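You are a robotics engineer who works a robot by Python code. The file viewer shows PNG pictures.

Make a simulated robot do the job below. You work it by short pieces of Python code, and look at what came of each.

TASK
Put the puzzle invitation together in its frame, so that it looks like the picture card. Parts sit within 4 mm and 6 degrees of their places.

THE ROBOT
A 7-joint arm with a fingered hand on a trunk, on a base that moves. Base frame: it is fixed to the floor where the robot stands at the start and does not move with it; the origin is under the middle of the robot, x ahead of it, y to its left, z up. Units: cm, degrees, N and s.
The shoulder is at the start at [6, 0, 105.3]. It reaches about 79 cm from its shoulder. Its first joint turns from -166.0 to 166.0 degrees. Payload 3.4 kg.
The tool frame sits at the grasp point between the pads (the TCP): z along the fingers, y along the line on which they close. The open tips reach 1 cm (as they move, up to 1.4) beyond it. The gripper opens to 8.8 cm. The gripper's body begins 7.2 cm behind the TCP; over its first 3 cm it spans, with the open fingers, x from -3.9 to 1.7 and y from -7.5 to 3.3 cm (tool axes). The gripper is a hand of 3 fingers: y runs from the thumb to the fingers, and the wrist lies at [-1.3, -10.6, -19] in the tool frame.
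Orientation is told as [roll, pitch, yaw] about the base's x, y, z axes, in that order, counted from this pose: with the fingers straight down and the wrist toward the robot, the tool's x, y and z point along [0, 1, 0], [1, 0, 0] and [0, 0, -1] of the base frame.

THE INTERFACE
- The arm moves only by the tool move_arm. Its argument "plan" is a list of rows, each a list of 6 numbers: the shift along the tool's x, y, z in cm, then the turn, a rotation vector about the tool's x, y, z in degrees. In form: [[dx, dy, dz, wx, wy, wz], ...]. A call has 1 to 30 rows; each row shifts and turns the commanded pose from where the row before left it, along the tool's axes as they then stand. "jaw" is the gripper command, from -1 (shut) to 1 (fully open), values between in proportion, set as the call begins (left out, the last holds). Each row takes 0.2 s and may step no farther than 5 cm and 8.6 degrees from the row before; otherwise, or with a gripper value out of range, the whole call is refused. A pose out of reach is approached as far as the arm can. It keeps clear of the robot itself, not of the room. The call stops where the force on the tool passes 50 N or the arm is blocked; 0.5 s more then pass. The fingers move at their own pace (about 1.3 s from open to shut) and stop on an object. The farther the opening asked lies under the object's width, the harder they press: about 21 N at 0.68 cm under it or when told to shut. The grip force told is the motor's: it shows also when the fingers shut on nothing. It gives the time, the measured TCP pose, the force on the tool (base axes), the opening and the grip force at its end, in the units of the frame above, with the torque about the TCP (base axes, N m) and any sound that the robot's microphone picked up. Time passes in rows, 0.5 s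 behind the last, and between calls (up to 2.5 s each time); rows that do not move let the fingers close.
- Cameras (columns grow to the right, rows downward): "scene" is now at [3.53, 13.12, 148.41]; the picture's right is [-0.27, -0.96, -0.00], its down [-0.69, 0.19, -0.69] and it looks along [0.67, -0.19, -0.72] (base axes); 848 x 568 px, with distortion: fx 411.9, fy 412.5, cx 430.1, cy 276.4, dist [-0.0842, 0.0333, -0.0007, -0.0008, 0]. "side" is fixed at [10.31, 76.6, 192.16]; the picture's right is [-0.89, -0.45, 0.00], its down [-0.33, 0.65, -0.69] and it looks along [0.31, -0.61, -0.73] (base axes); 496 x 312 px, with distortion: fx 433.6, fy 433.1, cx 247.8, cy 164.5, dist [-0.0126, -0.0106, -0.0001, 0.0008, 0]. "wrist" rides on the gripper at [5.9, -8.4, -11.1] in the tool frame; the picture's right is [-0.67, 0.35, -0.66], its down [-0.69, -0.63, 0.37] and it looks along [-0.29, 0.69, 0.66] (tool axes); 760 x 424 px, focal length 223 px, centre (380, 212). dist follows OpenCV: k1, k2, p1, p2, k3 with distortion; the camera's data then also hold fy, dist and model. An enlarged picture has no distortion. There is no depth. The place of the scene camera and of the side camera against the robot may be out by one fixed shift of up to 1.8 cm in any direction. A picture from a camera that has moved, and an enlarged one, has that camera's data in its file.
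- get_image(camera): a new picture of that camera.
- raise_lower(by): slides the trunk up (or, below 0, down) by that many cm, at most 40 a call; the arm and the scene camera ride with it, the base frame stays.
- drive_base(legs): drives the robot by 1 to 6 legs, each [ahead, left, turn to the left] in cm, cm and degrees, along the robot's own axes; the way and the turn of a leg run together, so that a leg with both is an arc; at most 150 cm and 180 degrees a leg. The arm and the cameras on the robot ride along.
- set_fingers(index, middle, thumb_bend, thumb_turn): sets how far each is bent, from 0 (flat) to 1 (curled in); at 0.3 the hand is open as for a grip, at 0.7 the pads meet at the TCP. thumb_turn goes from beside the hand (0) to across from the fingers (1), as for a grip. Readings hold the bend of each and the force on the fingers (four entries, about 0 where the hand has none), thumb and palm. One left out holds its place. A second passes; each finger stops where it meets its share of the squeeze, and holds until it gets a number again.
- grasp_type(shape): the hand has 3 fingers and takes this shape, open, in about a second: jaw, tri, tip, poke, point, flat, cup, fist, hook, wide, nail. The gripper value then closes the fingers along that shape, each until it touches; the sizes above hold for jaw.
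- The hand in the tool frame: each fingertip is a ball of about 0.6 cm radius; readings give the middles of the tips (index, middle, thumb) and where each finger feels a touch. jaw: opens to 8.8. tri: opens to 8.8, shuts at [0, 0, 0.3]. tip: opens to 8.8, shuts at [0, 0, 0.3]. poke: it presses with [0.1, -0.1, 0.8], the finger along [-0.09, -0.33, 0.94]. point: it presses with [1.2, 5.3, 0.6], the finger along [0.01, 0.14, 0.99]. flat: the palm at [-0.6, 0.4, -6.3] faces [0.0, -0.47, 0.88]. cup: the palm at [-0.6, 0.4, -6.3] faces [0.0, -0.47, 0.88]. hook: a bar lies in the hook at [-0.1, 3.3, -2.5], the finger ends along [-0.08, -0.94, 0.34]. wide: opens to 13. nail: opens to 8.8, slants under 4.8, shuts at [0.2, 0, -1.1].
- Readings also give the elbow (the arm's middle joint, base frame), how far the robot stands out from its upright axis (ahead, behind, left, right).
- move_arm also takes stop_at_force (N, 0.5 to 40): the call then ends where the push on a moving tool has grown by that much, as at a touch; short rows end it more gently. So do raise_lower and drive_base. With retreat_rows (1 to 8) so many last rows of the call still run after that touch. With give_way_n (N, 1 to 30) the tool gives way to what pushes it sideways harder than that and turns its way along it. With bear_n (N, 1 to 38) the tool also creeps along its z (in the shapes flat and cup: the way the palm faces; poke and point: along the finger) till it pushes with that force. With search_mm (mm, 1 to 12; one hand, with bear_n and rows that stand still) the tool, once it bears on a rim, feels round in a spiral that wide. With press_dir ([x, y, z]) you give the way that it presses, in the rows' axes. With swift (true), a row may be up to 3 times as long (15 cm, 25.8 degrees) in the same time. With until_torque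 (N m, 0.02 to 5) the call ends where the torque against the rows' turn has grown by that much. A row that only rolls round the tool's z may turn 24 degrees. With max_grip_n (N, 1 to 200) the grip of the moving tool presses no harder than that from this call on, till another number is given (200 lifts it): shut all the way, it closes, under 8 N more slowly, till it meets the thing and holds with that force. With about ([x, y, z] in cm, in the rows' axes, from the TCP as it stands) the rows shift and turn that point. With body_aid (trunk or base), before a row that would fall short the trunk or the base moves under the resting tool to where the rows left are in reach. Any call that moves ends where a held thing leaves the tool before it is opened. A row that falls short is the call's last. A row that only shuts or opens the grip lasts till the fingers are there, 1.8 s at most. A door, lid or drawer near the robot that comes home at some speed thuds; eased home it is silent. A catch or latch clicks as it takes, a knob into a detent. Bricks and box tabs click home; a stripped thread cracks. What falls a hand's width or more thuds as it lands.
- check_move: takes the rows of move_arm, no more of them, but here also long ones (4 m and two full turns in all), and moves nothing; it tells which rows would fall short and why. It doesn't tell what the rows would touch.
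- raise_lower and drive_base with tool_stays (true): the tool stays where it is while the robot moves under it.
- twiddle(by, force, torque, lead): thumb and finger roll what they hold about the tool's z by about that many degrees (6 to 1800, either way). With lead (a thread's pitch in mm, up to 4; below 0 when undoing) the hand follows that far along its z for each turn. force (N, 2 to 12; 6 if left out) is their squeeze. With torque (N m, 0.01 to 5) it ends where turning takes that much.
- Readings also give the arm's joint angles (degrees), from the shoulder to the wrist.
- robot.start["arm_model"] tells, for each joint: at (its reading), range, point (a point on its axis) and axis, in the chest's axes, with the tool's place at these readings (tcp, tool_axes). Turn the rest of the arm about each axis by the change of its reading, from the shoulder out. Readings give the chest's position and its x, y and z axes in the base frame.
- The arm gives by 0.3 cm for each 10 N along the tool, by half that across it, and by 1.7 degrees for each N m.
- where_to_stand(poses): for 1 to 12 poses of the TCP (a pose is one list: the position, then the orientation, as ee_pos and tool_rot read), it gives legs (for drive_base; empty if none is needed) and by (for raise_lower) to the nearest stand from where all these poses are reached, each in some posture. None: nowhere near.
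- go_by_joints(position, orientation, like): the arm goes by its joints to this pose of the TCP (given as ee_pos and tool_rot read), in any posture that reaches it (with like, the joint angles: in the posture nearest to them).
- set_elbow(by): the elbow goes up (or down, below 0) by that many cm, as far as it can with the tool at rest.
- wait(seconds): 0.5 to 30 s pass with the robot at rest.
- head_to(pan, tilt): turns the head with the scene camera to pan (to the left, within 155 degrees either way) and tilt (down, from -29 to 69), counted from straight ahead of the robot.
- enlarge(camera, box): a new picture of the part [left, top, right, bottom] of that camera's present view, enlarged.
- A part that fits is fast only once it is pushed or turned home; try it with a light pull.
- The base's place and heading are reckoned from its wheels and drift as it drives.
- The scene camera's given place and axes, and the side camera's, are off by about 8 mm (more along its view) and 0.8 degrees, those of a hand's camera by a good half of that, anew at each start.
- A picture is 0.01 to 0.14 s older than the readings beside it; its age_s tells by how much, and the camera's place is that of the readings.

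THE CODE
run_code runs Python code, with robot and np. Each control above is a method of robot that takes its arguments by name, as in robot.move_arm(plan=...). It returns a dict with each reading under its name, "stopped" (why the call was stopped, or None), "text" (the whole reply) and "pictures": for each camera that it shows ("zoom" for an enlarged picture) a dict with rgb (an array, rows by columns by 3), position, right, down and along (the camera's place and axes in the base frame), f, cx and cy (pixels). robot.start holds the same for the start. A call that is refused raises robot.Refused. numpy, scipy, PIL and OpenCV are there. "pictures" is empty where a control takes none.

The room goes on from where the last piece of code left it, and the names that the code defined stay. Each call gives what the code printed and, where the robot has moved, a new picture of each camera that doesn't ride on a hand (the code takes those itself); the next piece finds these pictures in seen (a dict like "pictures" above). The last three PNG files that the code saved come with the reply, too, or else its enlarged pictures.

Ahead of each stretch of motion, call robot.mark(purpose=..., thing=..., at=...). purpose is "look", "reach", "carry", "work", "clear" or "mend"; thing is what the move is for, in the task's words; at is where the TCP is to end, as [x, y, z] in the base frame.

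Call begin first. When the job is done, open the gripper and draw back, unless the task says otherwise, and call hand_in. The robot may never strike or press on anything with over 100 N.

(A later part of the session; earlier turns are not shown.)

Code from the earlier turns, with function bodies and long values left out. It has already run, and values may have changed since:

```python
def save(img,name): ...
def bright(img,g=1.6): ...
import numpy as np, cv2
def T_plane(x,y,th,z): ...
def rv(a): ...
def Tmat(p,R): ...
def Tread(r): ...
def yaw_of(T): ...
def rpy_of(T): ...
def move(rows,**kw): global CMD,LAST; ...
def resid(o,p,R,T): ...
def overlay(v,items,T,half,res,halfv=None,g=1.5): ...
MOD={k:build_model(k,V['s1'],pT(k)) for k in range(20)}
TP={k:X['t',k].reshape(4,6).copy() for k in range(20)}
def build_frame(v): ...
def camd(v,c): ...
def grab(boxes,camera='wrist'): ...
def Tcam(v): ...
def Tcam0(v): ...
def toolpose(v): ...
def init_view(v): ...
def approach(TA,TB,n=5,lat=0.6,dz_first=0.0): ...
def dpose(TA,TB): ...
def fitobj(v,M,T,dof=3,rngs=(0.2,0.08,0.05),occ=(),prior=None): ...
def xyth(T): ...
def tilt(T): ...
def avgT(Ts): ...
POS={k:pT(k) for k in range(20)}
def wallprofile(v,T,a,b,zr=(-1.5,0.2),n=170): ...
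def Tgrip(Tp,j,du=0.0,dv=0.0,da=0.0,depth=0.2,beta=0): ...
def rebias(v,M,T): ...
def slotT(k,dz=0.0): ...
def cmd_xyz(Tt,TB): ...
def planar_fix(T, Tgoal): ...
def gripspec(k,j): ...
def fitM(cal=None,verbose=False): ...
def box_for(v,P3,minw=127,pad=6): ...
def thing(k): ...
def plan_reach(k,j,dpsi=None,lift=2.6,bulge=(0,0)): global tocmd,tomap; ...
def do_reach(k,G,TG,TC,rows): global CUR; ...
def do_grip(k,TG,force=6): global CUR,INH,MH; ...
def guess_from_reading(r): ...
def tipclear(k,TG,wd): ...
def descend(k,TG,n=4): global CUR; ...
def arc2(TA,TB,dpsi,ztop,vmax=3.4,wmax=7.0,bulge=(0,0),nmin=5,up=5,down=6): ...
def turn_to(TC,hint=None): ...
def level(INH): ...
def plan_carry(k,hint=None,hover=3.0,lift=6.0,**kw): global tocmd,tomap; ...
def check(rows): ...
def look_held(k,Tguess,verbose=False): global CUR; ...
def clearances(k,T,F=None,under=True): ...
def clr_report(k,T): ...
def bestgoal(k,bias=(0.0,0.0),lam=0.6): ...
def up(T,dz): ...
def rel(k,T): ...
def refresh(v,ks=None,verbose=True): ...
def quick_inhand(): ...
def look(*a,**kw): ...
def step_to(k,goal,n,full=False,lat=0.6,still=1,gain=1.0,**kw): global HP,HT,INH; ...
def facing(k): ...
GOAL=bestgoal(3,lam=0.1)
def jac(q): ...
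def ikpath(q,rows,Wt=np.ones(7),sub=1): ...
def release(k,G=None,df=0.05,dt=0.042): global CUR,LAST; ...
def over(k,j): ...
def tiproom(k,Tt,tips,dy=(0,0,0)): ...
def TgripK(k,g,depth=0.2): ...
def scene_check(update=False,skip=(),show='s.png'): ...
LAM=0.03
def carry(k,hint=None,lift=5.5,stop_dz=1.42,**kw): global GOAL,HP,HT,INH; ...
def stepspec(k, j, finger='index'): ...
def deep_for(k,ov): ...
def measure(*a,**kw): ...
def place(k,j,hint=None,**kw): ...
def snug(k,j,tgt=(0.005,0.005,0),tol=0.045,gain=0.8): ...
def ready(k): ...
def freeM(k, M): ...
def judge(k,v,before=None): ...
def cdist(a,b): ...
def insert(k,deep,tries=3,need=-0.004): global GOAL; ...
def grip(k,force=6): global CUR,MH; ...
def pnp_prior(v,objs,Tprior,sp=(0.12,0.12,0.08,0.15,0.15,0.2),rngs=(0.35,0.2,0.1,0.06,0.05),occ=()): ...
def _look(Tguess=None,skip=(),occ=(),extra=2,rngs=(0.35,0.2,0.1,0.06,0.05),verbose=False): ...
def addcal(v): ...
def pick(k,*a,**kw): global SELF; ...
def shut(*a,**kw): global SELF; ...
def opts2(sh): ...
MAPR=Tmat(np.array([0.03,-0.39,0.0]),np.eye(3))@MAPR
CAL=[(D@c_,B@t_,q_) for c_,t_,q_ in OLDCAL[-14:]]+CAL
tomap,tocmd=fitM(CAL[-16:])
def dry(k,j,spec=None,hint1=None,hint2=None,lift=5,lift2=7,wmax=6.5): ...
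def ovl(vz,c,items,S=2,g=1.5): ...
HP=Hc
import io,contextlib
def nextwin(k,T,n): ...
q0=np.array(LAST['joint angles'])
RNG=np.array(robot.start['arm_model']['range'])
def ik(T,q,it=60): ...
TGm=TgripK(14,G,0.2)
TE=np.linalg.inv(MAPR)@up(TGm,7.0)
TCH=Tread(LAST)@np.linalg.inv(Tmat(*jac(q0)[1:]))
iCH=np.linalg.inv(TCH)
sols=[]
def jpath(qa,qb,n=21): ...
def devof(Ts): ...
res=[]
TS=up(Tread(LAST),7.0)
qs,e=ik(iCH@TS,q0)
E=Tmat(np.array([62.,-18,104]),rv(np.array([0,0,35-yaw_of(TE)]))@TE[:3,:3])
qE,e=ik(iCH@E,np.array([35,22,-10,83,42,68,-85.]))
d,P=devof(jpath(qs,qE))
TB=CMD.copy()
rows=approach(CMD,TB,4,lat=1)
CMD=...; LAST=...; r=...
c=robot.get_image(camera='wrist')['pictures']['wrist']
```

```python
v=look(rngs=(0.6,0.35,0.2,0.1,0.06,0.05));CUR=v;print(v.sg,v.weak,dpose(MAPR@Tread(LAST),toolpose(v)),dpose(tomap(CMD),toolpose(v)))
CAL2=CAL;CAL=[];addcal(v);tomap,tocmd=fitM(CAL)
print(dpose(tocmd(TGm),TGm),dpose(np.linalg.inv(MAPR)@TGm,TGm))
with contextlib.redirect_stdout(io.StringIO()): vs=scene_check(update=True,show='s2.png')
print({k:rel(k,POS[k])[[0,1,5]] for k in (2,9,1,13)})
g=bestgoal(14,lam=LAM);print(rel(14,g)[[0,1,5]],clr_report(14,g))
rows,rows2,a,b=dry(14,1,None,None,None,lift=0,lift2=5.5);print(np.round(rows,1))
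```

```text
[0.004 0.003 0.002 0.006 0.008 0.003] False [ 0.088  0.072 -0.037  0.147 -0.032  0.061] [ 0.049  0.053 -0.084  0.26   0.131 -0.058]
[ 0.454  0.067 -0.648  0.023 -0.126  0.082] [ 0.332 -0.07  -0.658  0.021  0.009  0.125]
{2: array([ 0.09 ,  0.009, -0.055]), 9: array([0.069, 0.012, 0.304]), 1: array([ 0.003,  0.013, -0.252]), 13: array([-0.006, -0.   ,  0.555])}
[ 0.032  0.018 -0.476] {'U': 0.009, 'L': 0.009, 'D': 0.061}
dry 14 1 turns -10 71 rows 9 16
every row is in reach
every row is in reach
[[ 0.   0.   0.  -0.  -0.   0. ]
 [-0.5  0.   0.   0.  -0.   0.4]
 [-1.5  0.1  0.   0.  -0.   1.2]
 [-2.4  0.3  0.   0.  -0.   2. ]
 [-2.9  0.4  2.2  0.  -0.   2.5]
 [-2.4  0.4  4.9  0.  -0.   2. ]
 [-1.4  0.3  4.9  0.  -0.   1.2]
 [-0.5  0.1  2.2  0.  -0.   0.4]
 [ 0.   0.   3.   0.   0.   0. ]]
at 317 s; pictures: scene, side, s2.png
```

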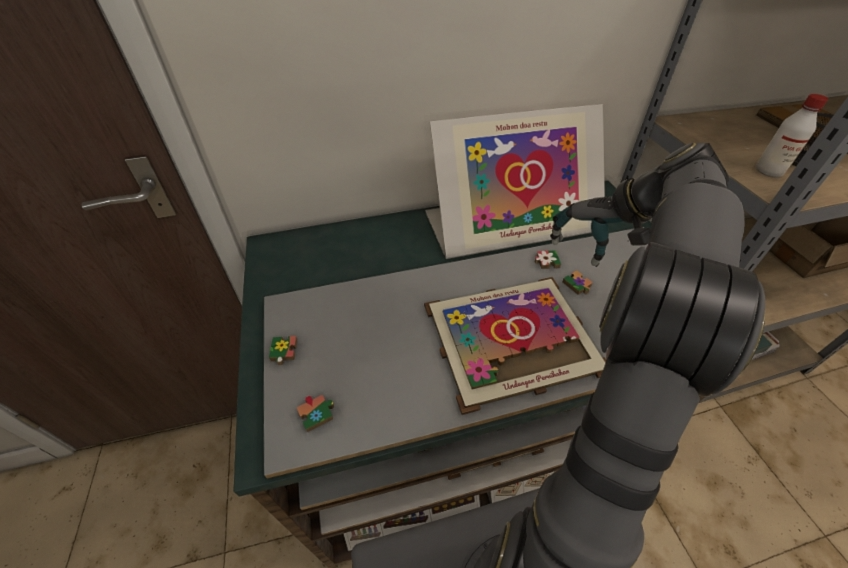

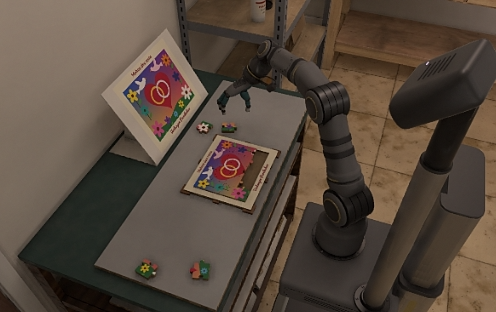

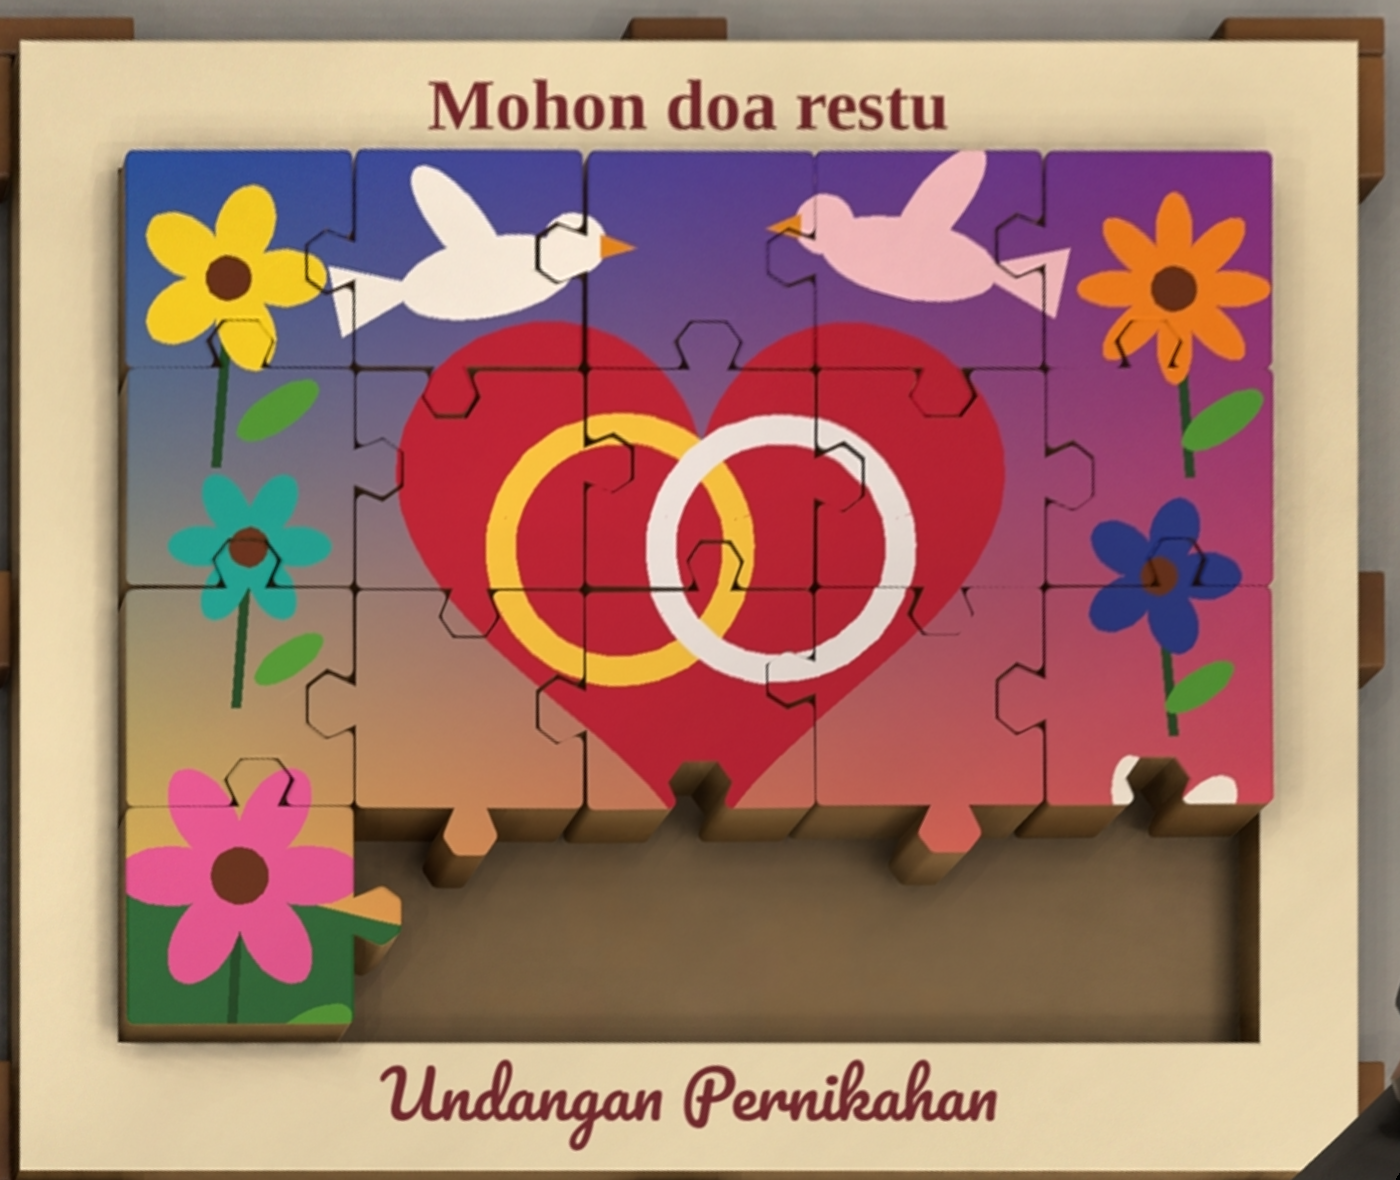

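```python
_arc2=arc2
def arc2(TA,TB,dpsi,ztop,**kw):
    if TA[2,3]-TB[2,3]>8 and abs(dpsi)<30: return approach(TA,TB,9,lat=0.9)
    return _arc2(TA,TB,dpsi,ztop,**kw)
print(np.round(arc2(CMD,tocmd(up(TGm,3)),-10,0),1))
ok=pick(14,1,lift=0);print(ok)
arc2=_arc2
save(bright(CUR.tiles[1]['rgb'],1.2),'b.png');save(bright(CUR.tiles[0]['rgb'],1.2),'a.png')
```

```text
[[-0.5  0.   0.5  0.  -0.   0.4]
 [-1.3  0.1  1.3  0.  -0.   1.1]
 [-1.8  0.2  1.9  0.  -0.   1.5]
 [-2.1  0.3  2.2  0.  -0.   1.8]
 [-2.1  0.3  2.4  0.  -0.   1.8]
 [-1.8  0.4  2.2  0.  -0.   1.6]
 [-1.3  0.3  1.9  0.  -0.   1.1]
 [-0.6  0.1  1.3  0.  -0.   0.5]
 [-0.  -0.   0.5  0.  -0.   0. ]]
pick 14 ST rows 10 turn -10 tip room [(1.62, 11), (1.14, 11), (5.33, 'f')]
every row is in reach
[43.3, 59.9, -7.3, 49.0, 46.8, 62.4, -84.7] [37.87, -12.45, 115.74] [0.0, -0.2, -0.2] [-52.7, 6.3]
hover err [ 0.047 -0.073 -0.004  0.213  0.208 -0.105]
piece [-0.006  0.003 -0.041] 444 0.33
grip pose err [-0.081  0.098 -0.042  0.212  0.168 -0.078] [0.1, 0.0, 0.1, 0.0, 0.0, 0.0] 7.06
shut 5.19 [1.8, 2.1, 0.1, 0.0, 3.9, 0.0] jaw [0.47, 0.47, 0.45, 0.99]
shut 5.15 [3.0, 2.4, 0.1, 0.0, 5.3, 0.0] jaw [0.47, 0.48, 0.45, 0.99]
held 4.89 [2.9, 2.7, 0.0, 0.0, 5.7, 0.1] touch [[0.45, 2.62, 0.28], [-0.87, 2.51, 0.31], [-0.01, -2.94, 0.33]] [0.48, 0.48, 0.45, 0.99] [[0.49, 3.05, 0.32], [-0.84, 2.97, 0.36], [-0.03, -3.3, 0.36]]
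grip moved piece (tool axes) [ 0.002 -0.12  -0.02 ] [ 0.121 -0.302 -1.037] 362 0.1 tcp over top 0.095
True
at 325 s; pictures: scene, side, b.png, a.png
```

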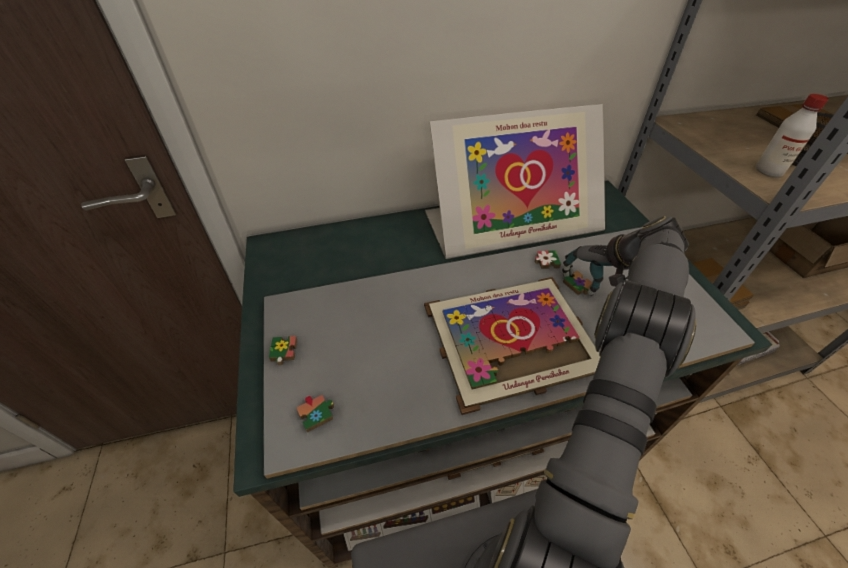

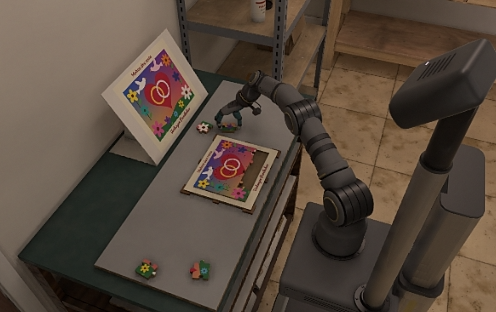

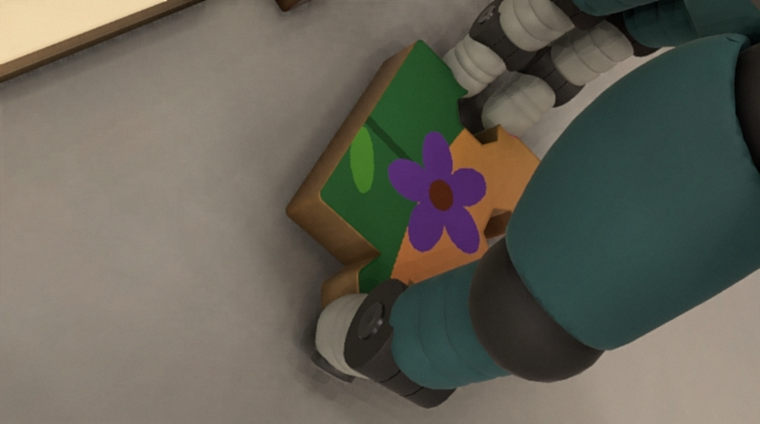

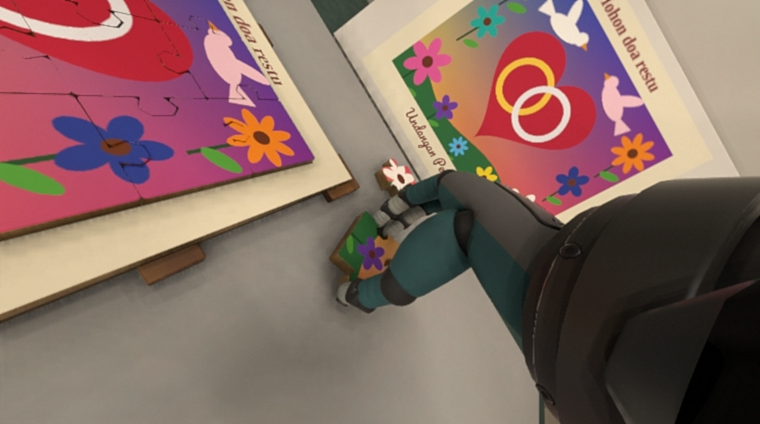

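```python
ok=carry(14,None,lift=5.5);print(ok,rel(14,HP),clr_report(14,HP))
im=ovl(CUR,CUR.tiles[1],[(up(HP,dz),MOD[14]['poly'],(0,0,255)) for dz in (0,-1.2)]+[(POS[j],MOD[j]['poly'],(0,255,0)) for j in (1,2)],S=2);save(im,'ov.png')
```

```text
carry rows 16 turn 72
every row is in reach
[37.1, 26.1, 3.5, 106.1, 29.7, 73.8, -139.9] [31.47, -4.4, 127.35] [2.8, 2.7, 0.0, 0.0, 5.6, 0.1] [-52.7, 6.3]
hover err [-0.148 -0.082 -0.139 -0.187 -0.135  0.087] slip [ 0.009  0.008 -0.012  0.112 -0.082 -0.054] 357 0.12
goal [ 0.032  0.018 -0.476] {'U': 0.009, 'L': 0.009, 'D': 0.061}
cmd [ 0.071  0.044 -1.473 -0.017  0.149 -0.465] exec err [-0.001 -0.039  0.18  -0.272 -0.141  0.084] slip [-0.001 -0.003  0.004  0.039  0.028  0.014]
   piece vs slot [-0.076 -0.067  1.558 -0.342 -0.148 -0.335] clr {'U': -0.081, 'L': -0.122, 'D': -0.039} F [0.7, 0.5, -0.9] [2.9, 2.7, 5.6] 0.13 361
True [-0.076 -0.067  1.558 -0.342 -0.148 -0.335] {'U': -0.081, 'L': -0.122, 'D': -0.039}
at 329 s; pictures: scene, side, ov.png
```

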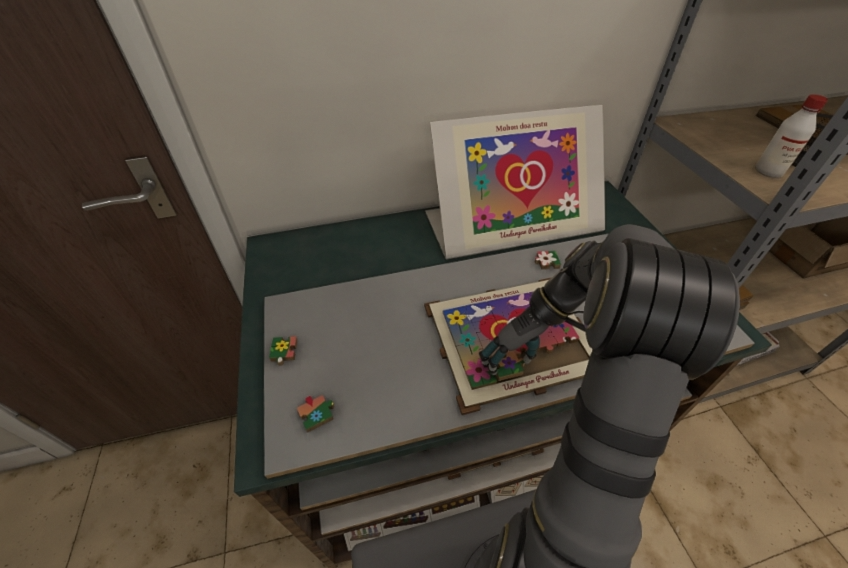

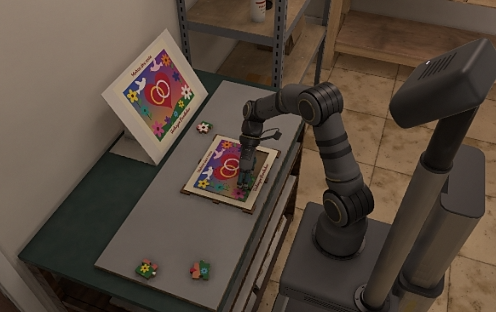

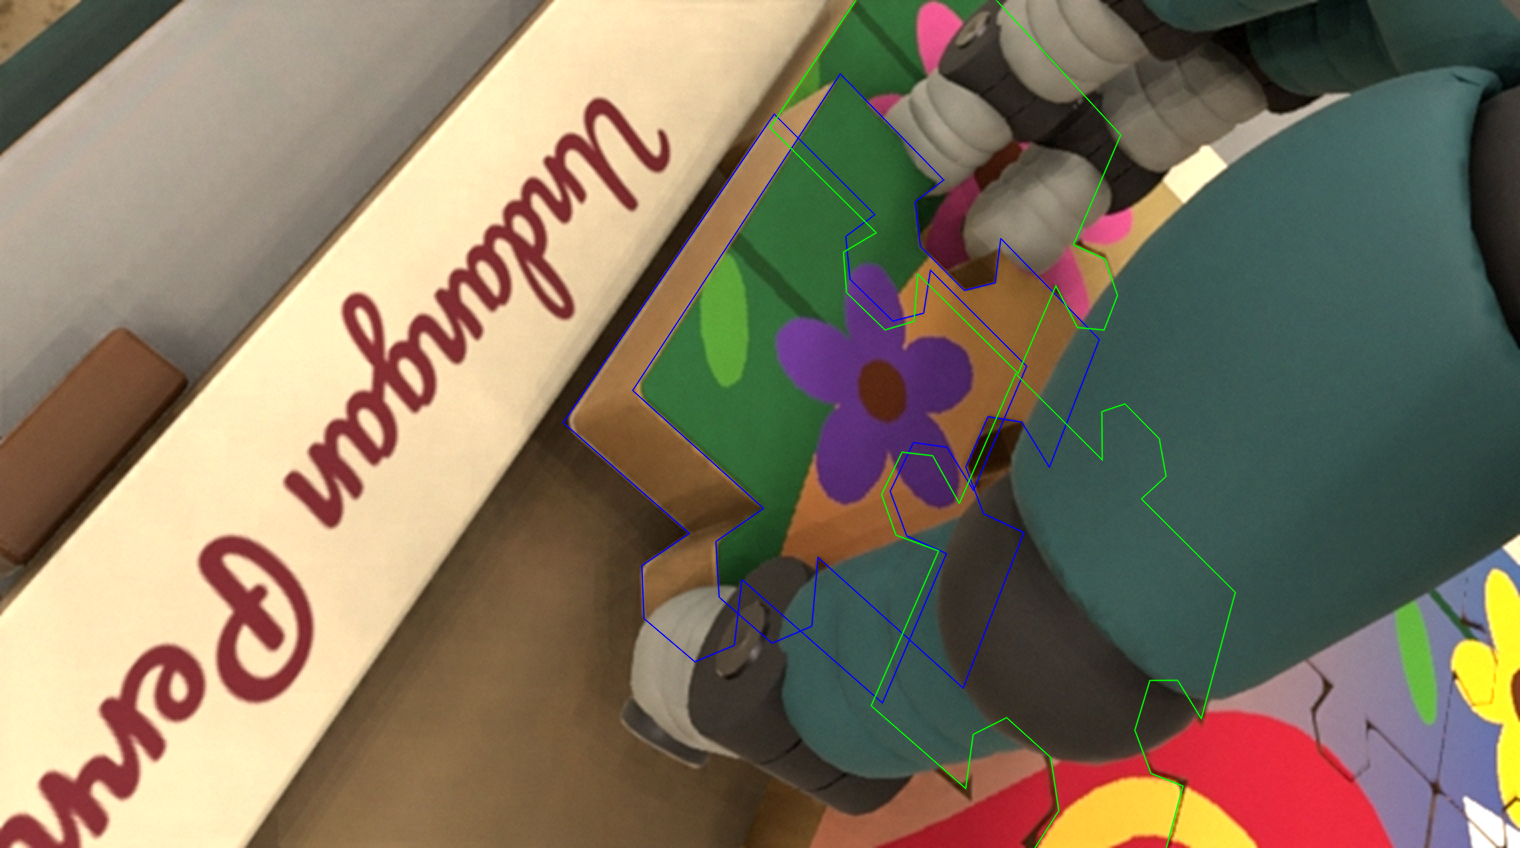

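```python
g=up(GOAL,1.36);y=xyth(HP)[2];g=T_plane(*xyth(g)[:2],y,g[2,3]);r=step_to(14,g,1,lat=1,gain=0.8)
d=deep_for(14,over(14,1))+0.03;print(over(14,1),d);ok=insert(14,d,tries=2,need=-0.018);refresh(CUR);print(ok,rel(14,HP),clr_report(14,HP));print(ready(14))
print('next window',nextwin(14,T_plane(*xyth(HP),slotT(14)[2,3]),7))
save(bright(CUR.tiles[1]['rgb'],1.2),'b.png')
```

```text
cmd [ 0.077  0.082 -0.198  0.     0.     0.   ] exec err [-0.046 -0.087 -0.038  0.025  0.019 -0.   ] slip [ 0.     0.001 -0.     0.017 -0.002  0.009]
   piece vs slot [-0.046 -0.074  1.322 -0.299 -0.135 -0.326] clr {'U': -0.077, 'L': -0.096, 'D': -0.009} F [-0.2, -0.8, -0.5] [3.0, 2.7, 5.7] 0.11 360
p- 0.9991917001604833
cmd [ 0.046  0.074 -0.012  0.     0.     0.   ] exec err [ 0.043 -0.021 -0.049 -0.     0.005 -0.004] slip [ 0.001  0.002 -0.002 -0.006 -0.03  -0.008]
   piece vs slot [ 0.049 -0.029  1.259 -0.307 -0.16  -0.339] clr {'U': -0.039, 'L': 0.01, 'D': 0.086} F [-0.1, 0.2, -0.5] [2.9, 2.7, 5.7] 0.12 360
cmd [-0.018  0.036 -0.     0.     0.     0.   ] exec err [ 0.006 -0.009 -0.034 -0.006 -0.02   0.007] slip [-0.001 -0.002  0.002 -0.002  0.015  0.001]
   piece vs slot [ 0.039 -0.003  1.227 -0.316 -0.164 -0.331] clr {'U': -0.012, 'L': 0.008, 'D': 0.077} F [-0.1, -0.3, 0.0] [2.9, 2.7, 5.6] 0.12 361
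cmd [-0.006  0.013 -0.228  0.     0.     0.   ] exec err [ 0.068  0.083 -0.001  0.002  0.005 -0.005] slip [-0.003 -0.003  0.002  0.008  0.119 -0.004]
   piece vs slot [ 0.106  0.084  1.    -0.294 -0.042 -0.339] clr {'U': -0.061, 'L': -0.032, 'D': 0.141} F [-0.1, 0.1, -0.3] [2.8, 2.7, 5.8] 0.12 361
   update 17 [ 0.047  0.028 -0.139] -> [ 0.03   0.05  -0.168] 206 0.58
   update 13 [-0.006 -0.     0.555] -> [ 0.008  0.016 -0.161] 443 0.49
   update 2 [ 0.09   0.009 -0.055] -> [ 0.092  0.032 -0.12 ] 159 0.53
True [ 0.106  0.084  1.    -0.294 -0.042 -0.339] {'U': -0.061, 'L': -0.007, 'D': 0.141}
ready False [ 0.106  0.084  1.    -0.294 -0.042 -0.339] {'U': -0.061, 'L': -0.007, 'D': 0.141}
False
next window (array([ 0.026,  0.081, -0.77 ]), {'U': 0.006, 'L': 0.007, 'D': 0.043})
at 332 s; pictures: scene, side, b.png
```

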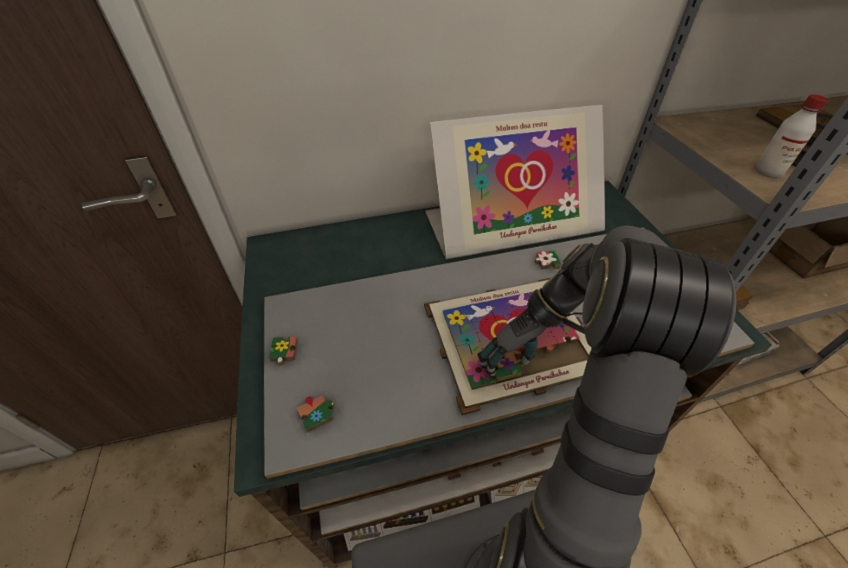

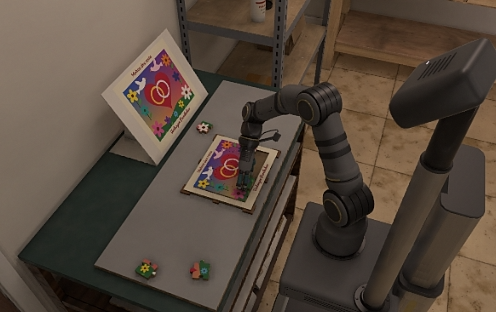

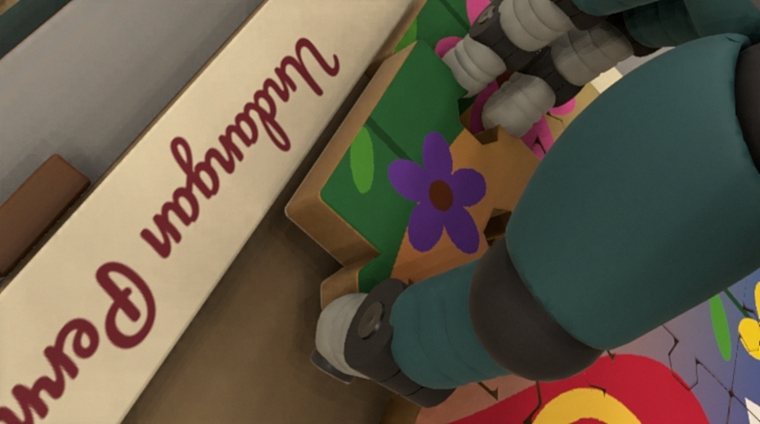

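```python
r=step_to(14,slotT(14,0.99)@T_plane(0.005,0.02,-0.34,0),1,lat=1,gain=0.72);refresh(CUR);print(ready(14))
print('next window',nextwin(14,T_plane(*xyth(HP),slotT(14)[2,3]),7))
save(bright(CUR.tiles[1]['rgb'],1.2),'b.png')
```

```text
cmd [-0.069 -0.049 -0.01  -0.     0.    -0.001] exec err [ 0.036 -0.013 -0.017 -0.005 -0.012  0.03 ] slip [ 0.003  0.001 -0.     0.051 -0.121  0.013]
   piece vs slot [ 0.071  0.027  0.972 -0.262 -0.178 -0.297] clr {'U': -0.026, 'L': 0.041, 'D': 0.11} F [0.7, -0.5, -0.2] [2.8, 2.8, 5.7] 0.13 359
ready False [ 0.071  0.027  0.972 -0.262 -0.178 -0.297] {'U': -0.026, 'L': 0.041, 'D': 0.11}
False
next window (array([ 0.022,  0.03 , -0.388]), {'U': 0.025, 'L': 0.027, 'D': 0.054})
at 333 s; pictures: scene, side, b.png
```

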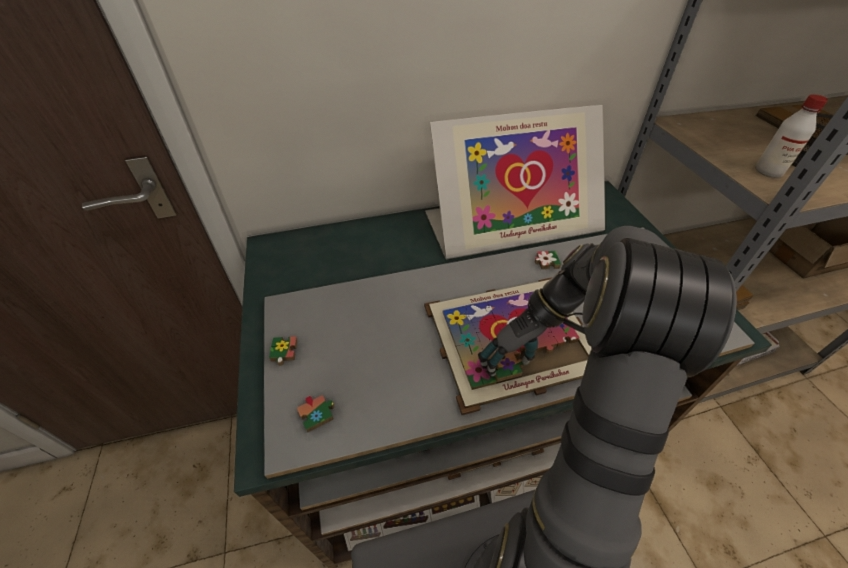

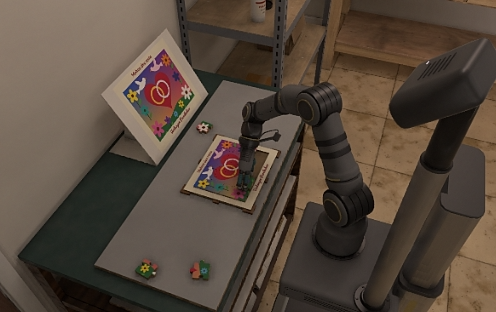

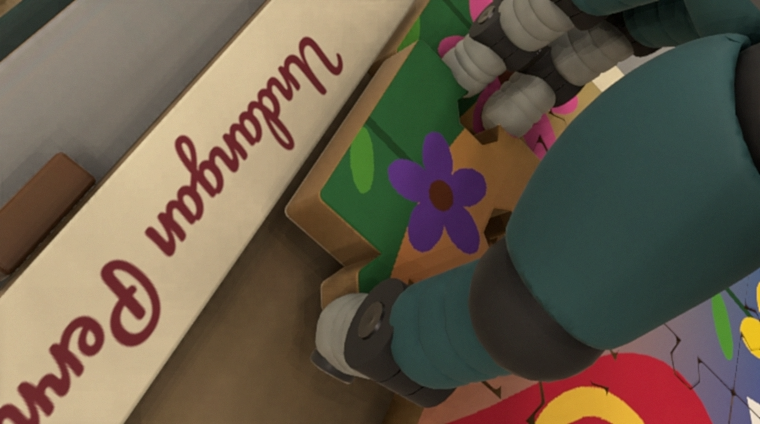

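```python
ok=release(14);print(ok)
save(bright(CUR.tiles[1]['rgb'],1.2),'b.png')
REM=[7,0,11]
if ok:
    g=bestgoal(7,lam=LAM);print(rel(7,g)[[0,1,5]],clr_report(7,g),gripspec(7,1),TP[7])
    rows,rows2,a,b=dry(7,1,None,None,None,lift=5.5,lift2=5.5)
```

```text
released 14 from [ 0.071  0.027  0.972 -0.262 -0.178 -0.297] to [ 0.075  0.026  0.004 -0.102 -0.113 -0.45 ] 390 0.13 fingers [0.1, 0.1, 0.1, 0.0, 0.0, 0.0] 6.15
   update 2 [ 0.092  0.032 -0.12 ] -> [ 0.092  0.045 -0.241] 261 0.6
SEATED [ 0.076  0.029 -0.401] 0.16 {'U': -0.032, 'L': 0.033, 'D': 0.108}
True
[ 0.022  0.031 -0.409] {'U': 0.024, 'L': 0.027, 'D': 0.053} {'j': 1, 'du': np.float64(-0.3750000000000001), 'dv': np.float64(0.13447389975611648), 'da': np.float64(3.375116186178498), 'wd': np.float64(5.495723064025751), 'typ': 'ST'} [[0.015 0.355 0.583 0.316 0.557 0.939]
 [0.213 0.473 0.649 0.355 0.549 0.944]
 [0.    0.    0.    0.    0.    0.   ]
 [0.154 0.376 0.592 0.34  0.57  0.947]]
dry 7 1 turns 19 -16 rows 15 17
every row is in reach
every row is in reach
at 333 s; pictures: scene, side, b.png
```

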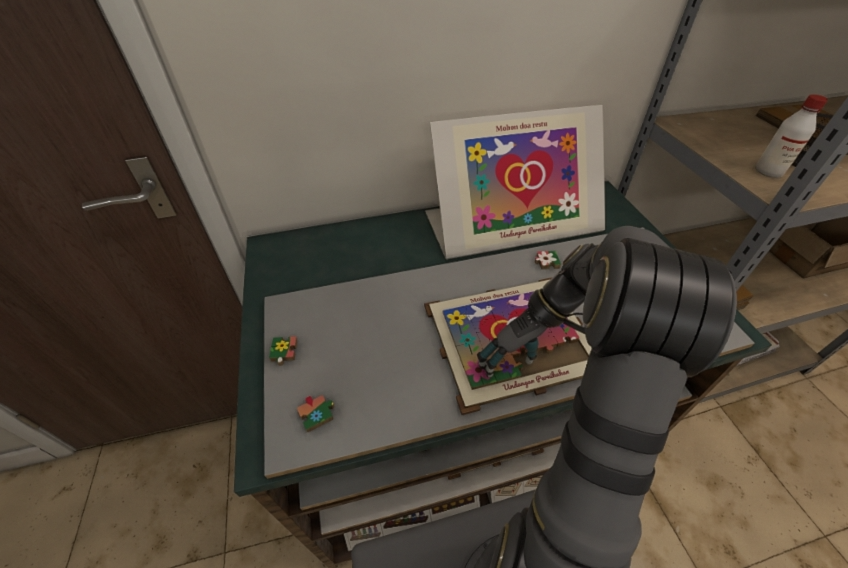

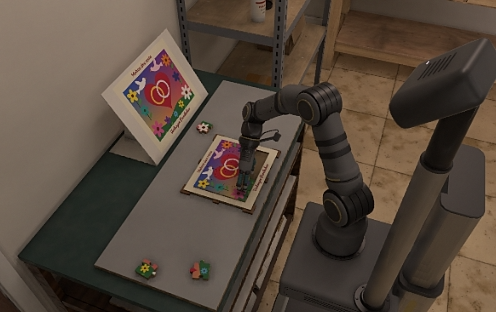

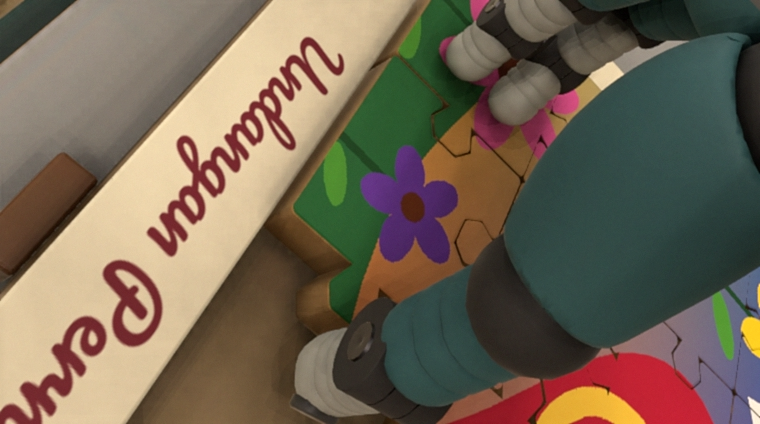

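```python
ok=pick(7,1,lift=5.5);print(ok)
save(bright(CUR.tiles[1]['rgb'],1.2),'b.png');save(bright(CUR.tiles[0]['rgb'],1.2),'a.png')
```

```text
pick 7 ST rows 15 turn 19 tip room [(9, None), (9, None), (9, None)]
every row is in reach
[4.8, 27.0, 25.0, 108.9, 34.9, 53.1, -114.6] [33.5, 4.49, 127.27] [-0.9, -0.9, -0.7] [-52.7, 6.3]
few landmarks {0: (160, 0.5), 7: (410, 0.36)} [-0.184 -0.113 -0.044 -0.028  0.075 -0.023]
hover err [-0.236 -0.156 -0.014  0.097  0.189 -0.083]
piece [-0.     0.     0.068] 410 0.34
few landmarks {0: (45, 0.45), 7: (359, 0.33)} [-0.17  -0.176 -0.02   0.103 -0.066 -0.14 ]
grip pose err [-0.053 -0.234 -0.014  0.208  0.01  -0.217] [0.0, 0.1, 0.0, 0.0, 0.1, 0.1] 7.12
shut 5.02 [3.3, 2.2, 0.0, 0.1, 5.4, 0.0] jaw [0.48, 0.49, 0.46, 0.99]
held 4.91 [3.4, 2.2, 0.0, 0.0, 5.5, 0.1] touch [[0.56, 2.55, 0.36], [-0.9, 2.53, 0.3], [-0.03, -2.98, 0.26]] [0.48, 0.49, 0.46, 0.99] [[0.52, 2.99, 0.4], [-0.86, 2.86, 0.28], [0.0, -3.36, 0.17]]
few landmarks {0: (46, 0.35)} [ 0.042  0.043  0.006 -0.015  0.003  0.016]
grip moved piece (tool axes) [-0.028 -0.292 -0.011] [-0.072  0.056  0.126] 335 0.1 tcp over top 0.137
True
at 341 s; pictures: scene, side, b.png, a.png
```

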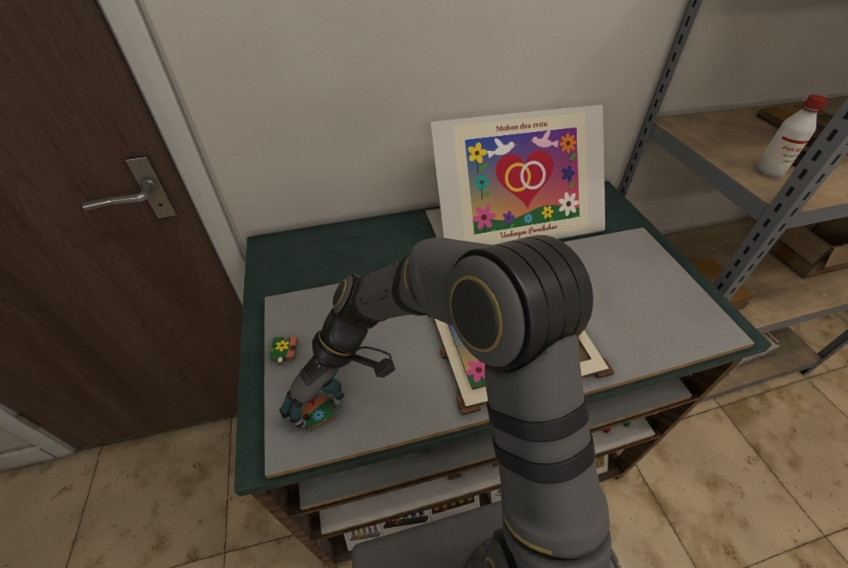

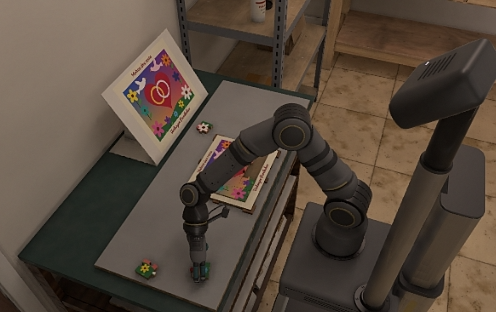

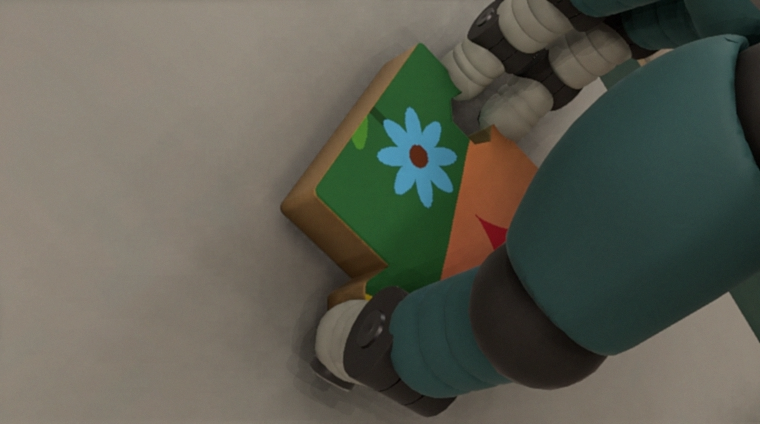

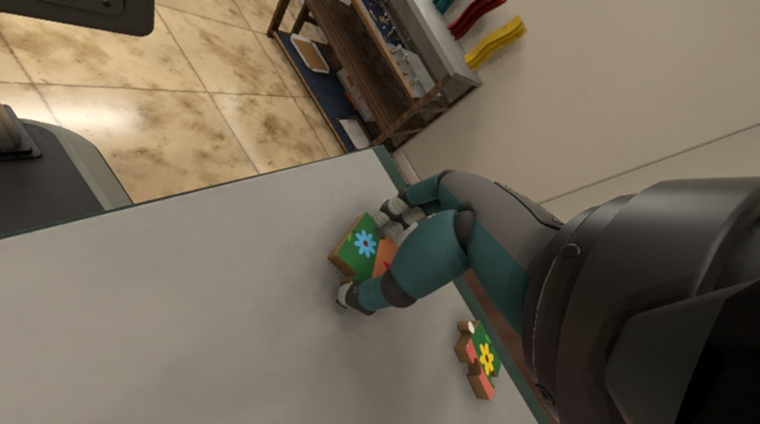

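```python
ok=carry(7,None,lift=5.5);print(ok,rel(7,HP),clr_report(7,HP))
if ok:
    d=deep_for(7,over(7,1))+0.02;print(over(7,1),d);ok=insert(7,d,tries=3,need=-0.012);refresh(CUR);print(ok,rel(7,HP),clr_report(7,HP));print(ready(7))
    print('next window',nextwin(7,T_plane(*xyth(HP),slotT(7)[2,3]),0))
save(bright(CUR.tiles[1]['rgb'],1.2),'b.png')
```

```text
carry rows 17 turn -17
every row is in reach
[40.2, 31.4, 1.6, 96.8, 26.9, 80.5, -143.2] [32.44, -6.63, 125.99] [3.4, 2.3, 0.0, 0.0, 5.5, 0.0] [-52.7, 6.3]
hover err [-0.035 -0.155  0.086 -0.205  0.149  0.106] slip [ 0.019  0.002 -0.01  -0.063  0.103  0.119] 334 0.1
   update 17 [ 0.03   0.05  -0.168] -> [ 0.046  0.035 -0.315] 354 0.58
   update 15 [ 0.021 -0.022 -0.218] -> [ 0.013 -0.034  0.32 ] 238 0.83
   update 14 [ 0.076  0.029 -0.401] -> [0.087 0.034 0.034] 124 0.46
goal [ 0.036  0.036 -0.442] {'U': 0.008, 'L': 0.009, 'D': 0.066}
cmd [ 0.023  0.098 -1.628  0.165 -0.179 -0.614] exec err [ 0.059  0.137 -0.021  0.372  0.065  0.11 ] slip [-0.002 -0.004  0.004 -0.009  0.015  0.01 ]
   piece vs slot [ 0.074  0.069  1.433  0.275  0.128 -0.268] clr {'U': -0.023, 'L': -0.004, 'D': 0.107} F [0.6, -0.2, -0.4] [3.3, 2.2, 5.5] 0.11 334
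True [ 0.074  0.069  1.433  0.275  0.128 -0.268] {'U': -0.023, 'L': -0.004, 'D': 0.107}
p- 0.8740386417683306
cmd [-0.021 -0.029 -0.12   0.     0.     0.   ] exec err [-0.02  -0.022 -0.026 -0.01   0.012  0.016] slip [-0.001 -0.001  0.001  0.01   0.022  0.01 ]
   piece vs slot [ 0.026  0.022  1.287  0.279  0.162 -0.241] clr {'U': 0.029, 'L': -0.011, 'D': 0.061} F [0.2, 0.2, -0.4] [3.3, 2.2, 5.4] 0.11 336
cmd [ 0.006  0.005 -0.413  0.     0.     0.   ] exec err [ 0.03  -0.043 -0.035 -0.028 -0.003 -0.013] slip [-0.    -0.001  0.001  0.031 -0.021  0.001]
   piece vs slot [ 0.058 -0.02   0.84   0.28   0.137 -0.254] clr {'U': -0.019, 'L': 0.007, 'D': 0.093} F [-0.3, -0.4, 0.1] [3.3, 2.1, 5.5] 0.12 334
   update 13 [ 0.008  0.016 -0.161] -> [0.045 0.003 0.182] 131 0.59
True [ 0.058 -0.02   0.84   0.28   0.137 -0.254] {'U': 0.019, 'L': 0.007, 'D': 0.093}
ready True [ 0.058 -0.02   0.84   0.28   0.137 -0.254] {'U': 0.019, 'L': 0.007, 'D': 0.093}
True
next window (array([ 0.062, -0.021,  0.266]), {'U': 0.031, 'L': 0.029, 'D': 0.098})
at 349 s; pictures: scene, side, b.png
```

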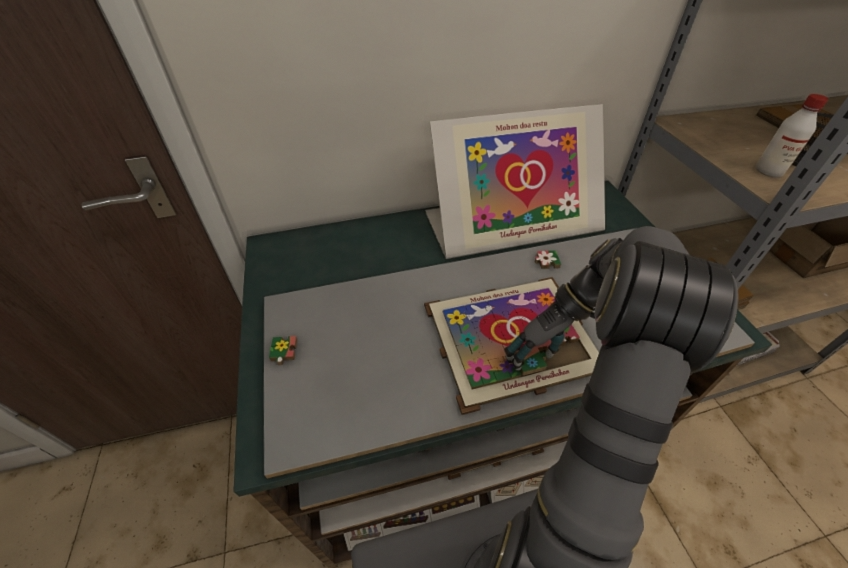

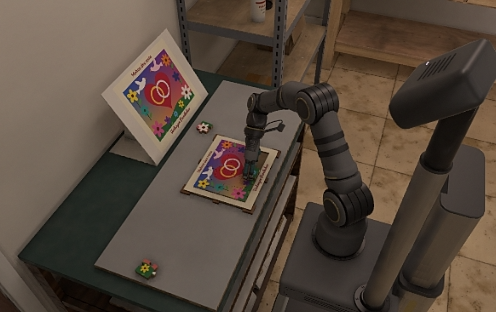

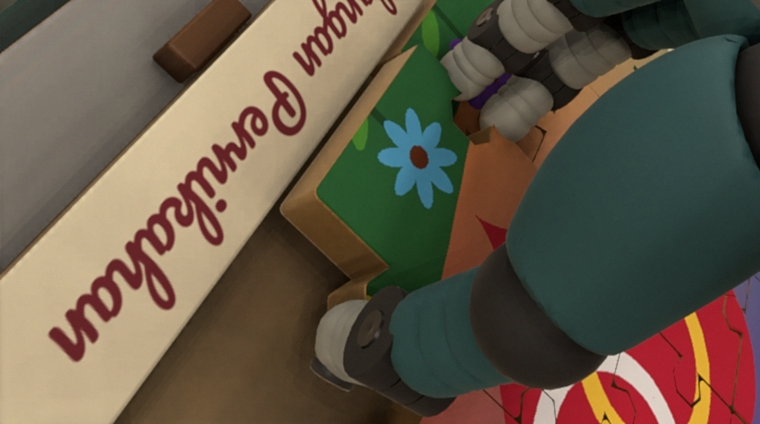

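```python
ok=release(7);print(ok)
save(bright(CUR.tiles[1]['rgb'],1.2),'b.png')
REM=[0,11]
if ok:
    g=bestgoal(0,lam=LAM);print(rel(0,g)[[0,1,5]],clr_report(0,g),gripspec(0,1),TP[0])
    rows,rows2,a,b=dry(0,1,None,None,None,lift=6,lift2=6)
```

```text
released 7 from [ 0.058 -0.02   0.84   0.28   0.137 -0.254] to [ 0.066  0.022 -0.025  0.098  0.182 -0.327] 357 0.13 fingers [0.1, 0.0, 0.0, 0.1, 0.0, 0.0] 6.04
   update 14 [0.087 0.034 0.034] -> [ 0.074  0.035 -0.544] 218 0.55
SEATED [ 0.057  0.003 -0.427] 0.24 {'U': 0.011, 'L': 0.014, 'D': 0.088}
True
[ 0.047 -0.01   0.26 ] {'U': 0.037, 'L': 0.035, 'D': 0.084} {'j': 1, 'du': np.float64(-0.3750000000000001), 'dv': np.float64(0.1389740882996664), 'da': np.float64(-0.3312478709981734), 'wd': np.float64(5.495723064025751), 'typ': 'ST'} [[-0.399  0.494  0.695  0.299  0.54   1.029]
 [-0.15   0.471  0.655  0.342  0.541  0.948]
 [ 0.     0.     0.     0.     0.     0.   ]
 [-0.217  0.333  0.571  0.31   0.572  0.948]]
dry 0 1 turns -103 100 rows 21 21
every row is in reach
every row is in reach
at 350 s; pictures: scene, side, b.png
```

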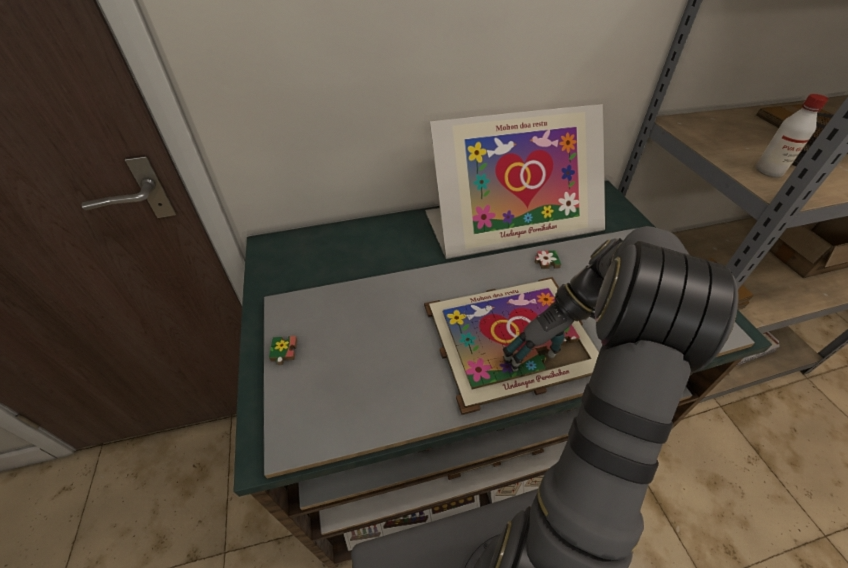

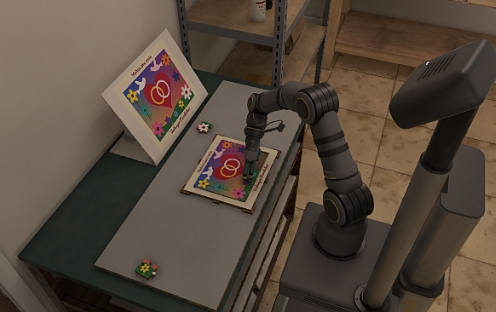

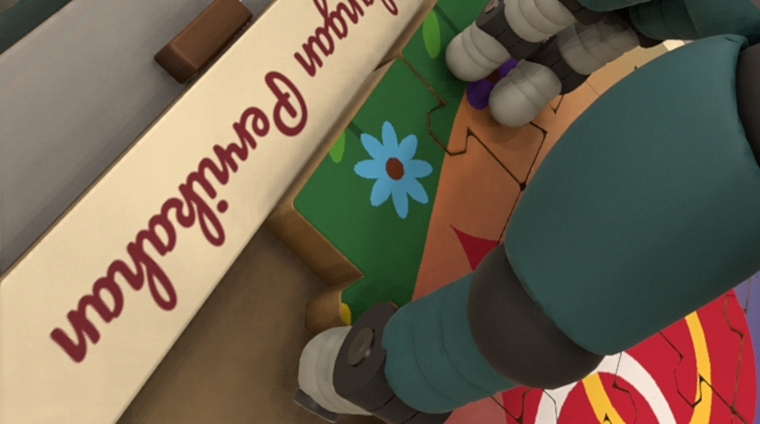

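```python
ok=pick(0,1,lift=6.5,wmax=6.5);print(ok)
save(bright(CUR.tiles[1]['rgb'],1.2),'b.png');save(bright(CUR.tiles[0]['rgb'],1.2),'a.png')
```

```text
pick 0 ST rows 21 turn -103 tip room [(9, None), (9, None), (9, None)]
every row is in reach
[-58.6, 38.1, -27.2, 92.0, -25.1, 30.2, 69.9] [28.2, 18.7, 124.06] [0.8, 0.2, 0.0] [-52.7, 6.3]
few landmarks {0: (460, 0.33)} [-0.165  0.065  0.009 -0.157  0.018 -0.012]
hover err [-0.276  0.059 -0.032 -0.354 -0.061 -0.063]
piece [ 0.    -0.     0.002] 460 0.33
few landmarks {0: (442, 0.36)} [-0.171 -0.017  0.026 -0.174  0.01  -0.062]
grip pose err [-0.097 -0.104  0.081 -0.301 -0.057 -0.101] [0.0, 0.1, 0.1, 0.1, 0.0, 0.0] 6.8
shut 5.11 [3.8, 1.8, 0.0, 0.0, 5.6, 0.0] jaw [0.47, 0.47, 0.46, 1.0]
held 4.84 [3.2, 1.9, 0.0, 0.1, 5.1, 0.1] touch [[0.55, 2.63, 0.27], [-0.97, 2.68, 0.31], [0.04, -2.84, 0.25]] [0.47, 0.47, 0.46, 0.99] [[0.5, 3.19, 0.3], [-1.02, 3.23, 0.26], [0.04, -3.18, 0.27]]
few landmarks {} [ 0.  0.  0. -0. -0.  0.]
grip moved piece (tool axes) [-0.024 -0.026  0.01 ] [ 0.043 -0.107  0.075] 399 0.08 tcp over top 0.242
True
at 359 s; pictures: scene, side, b.png, a.png
```

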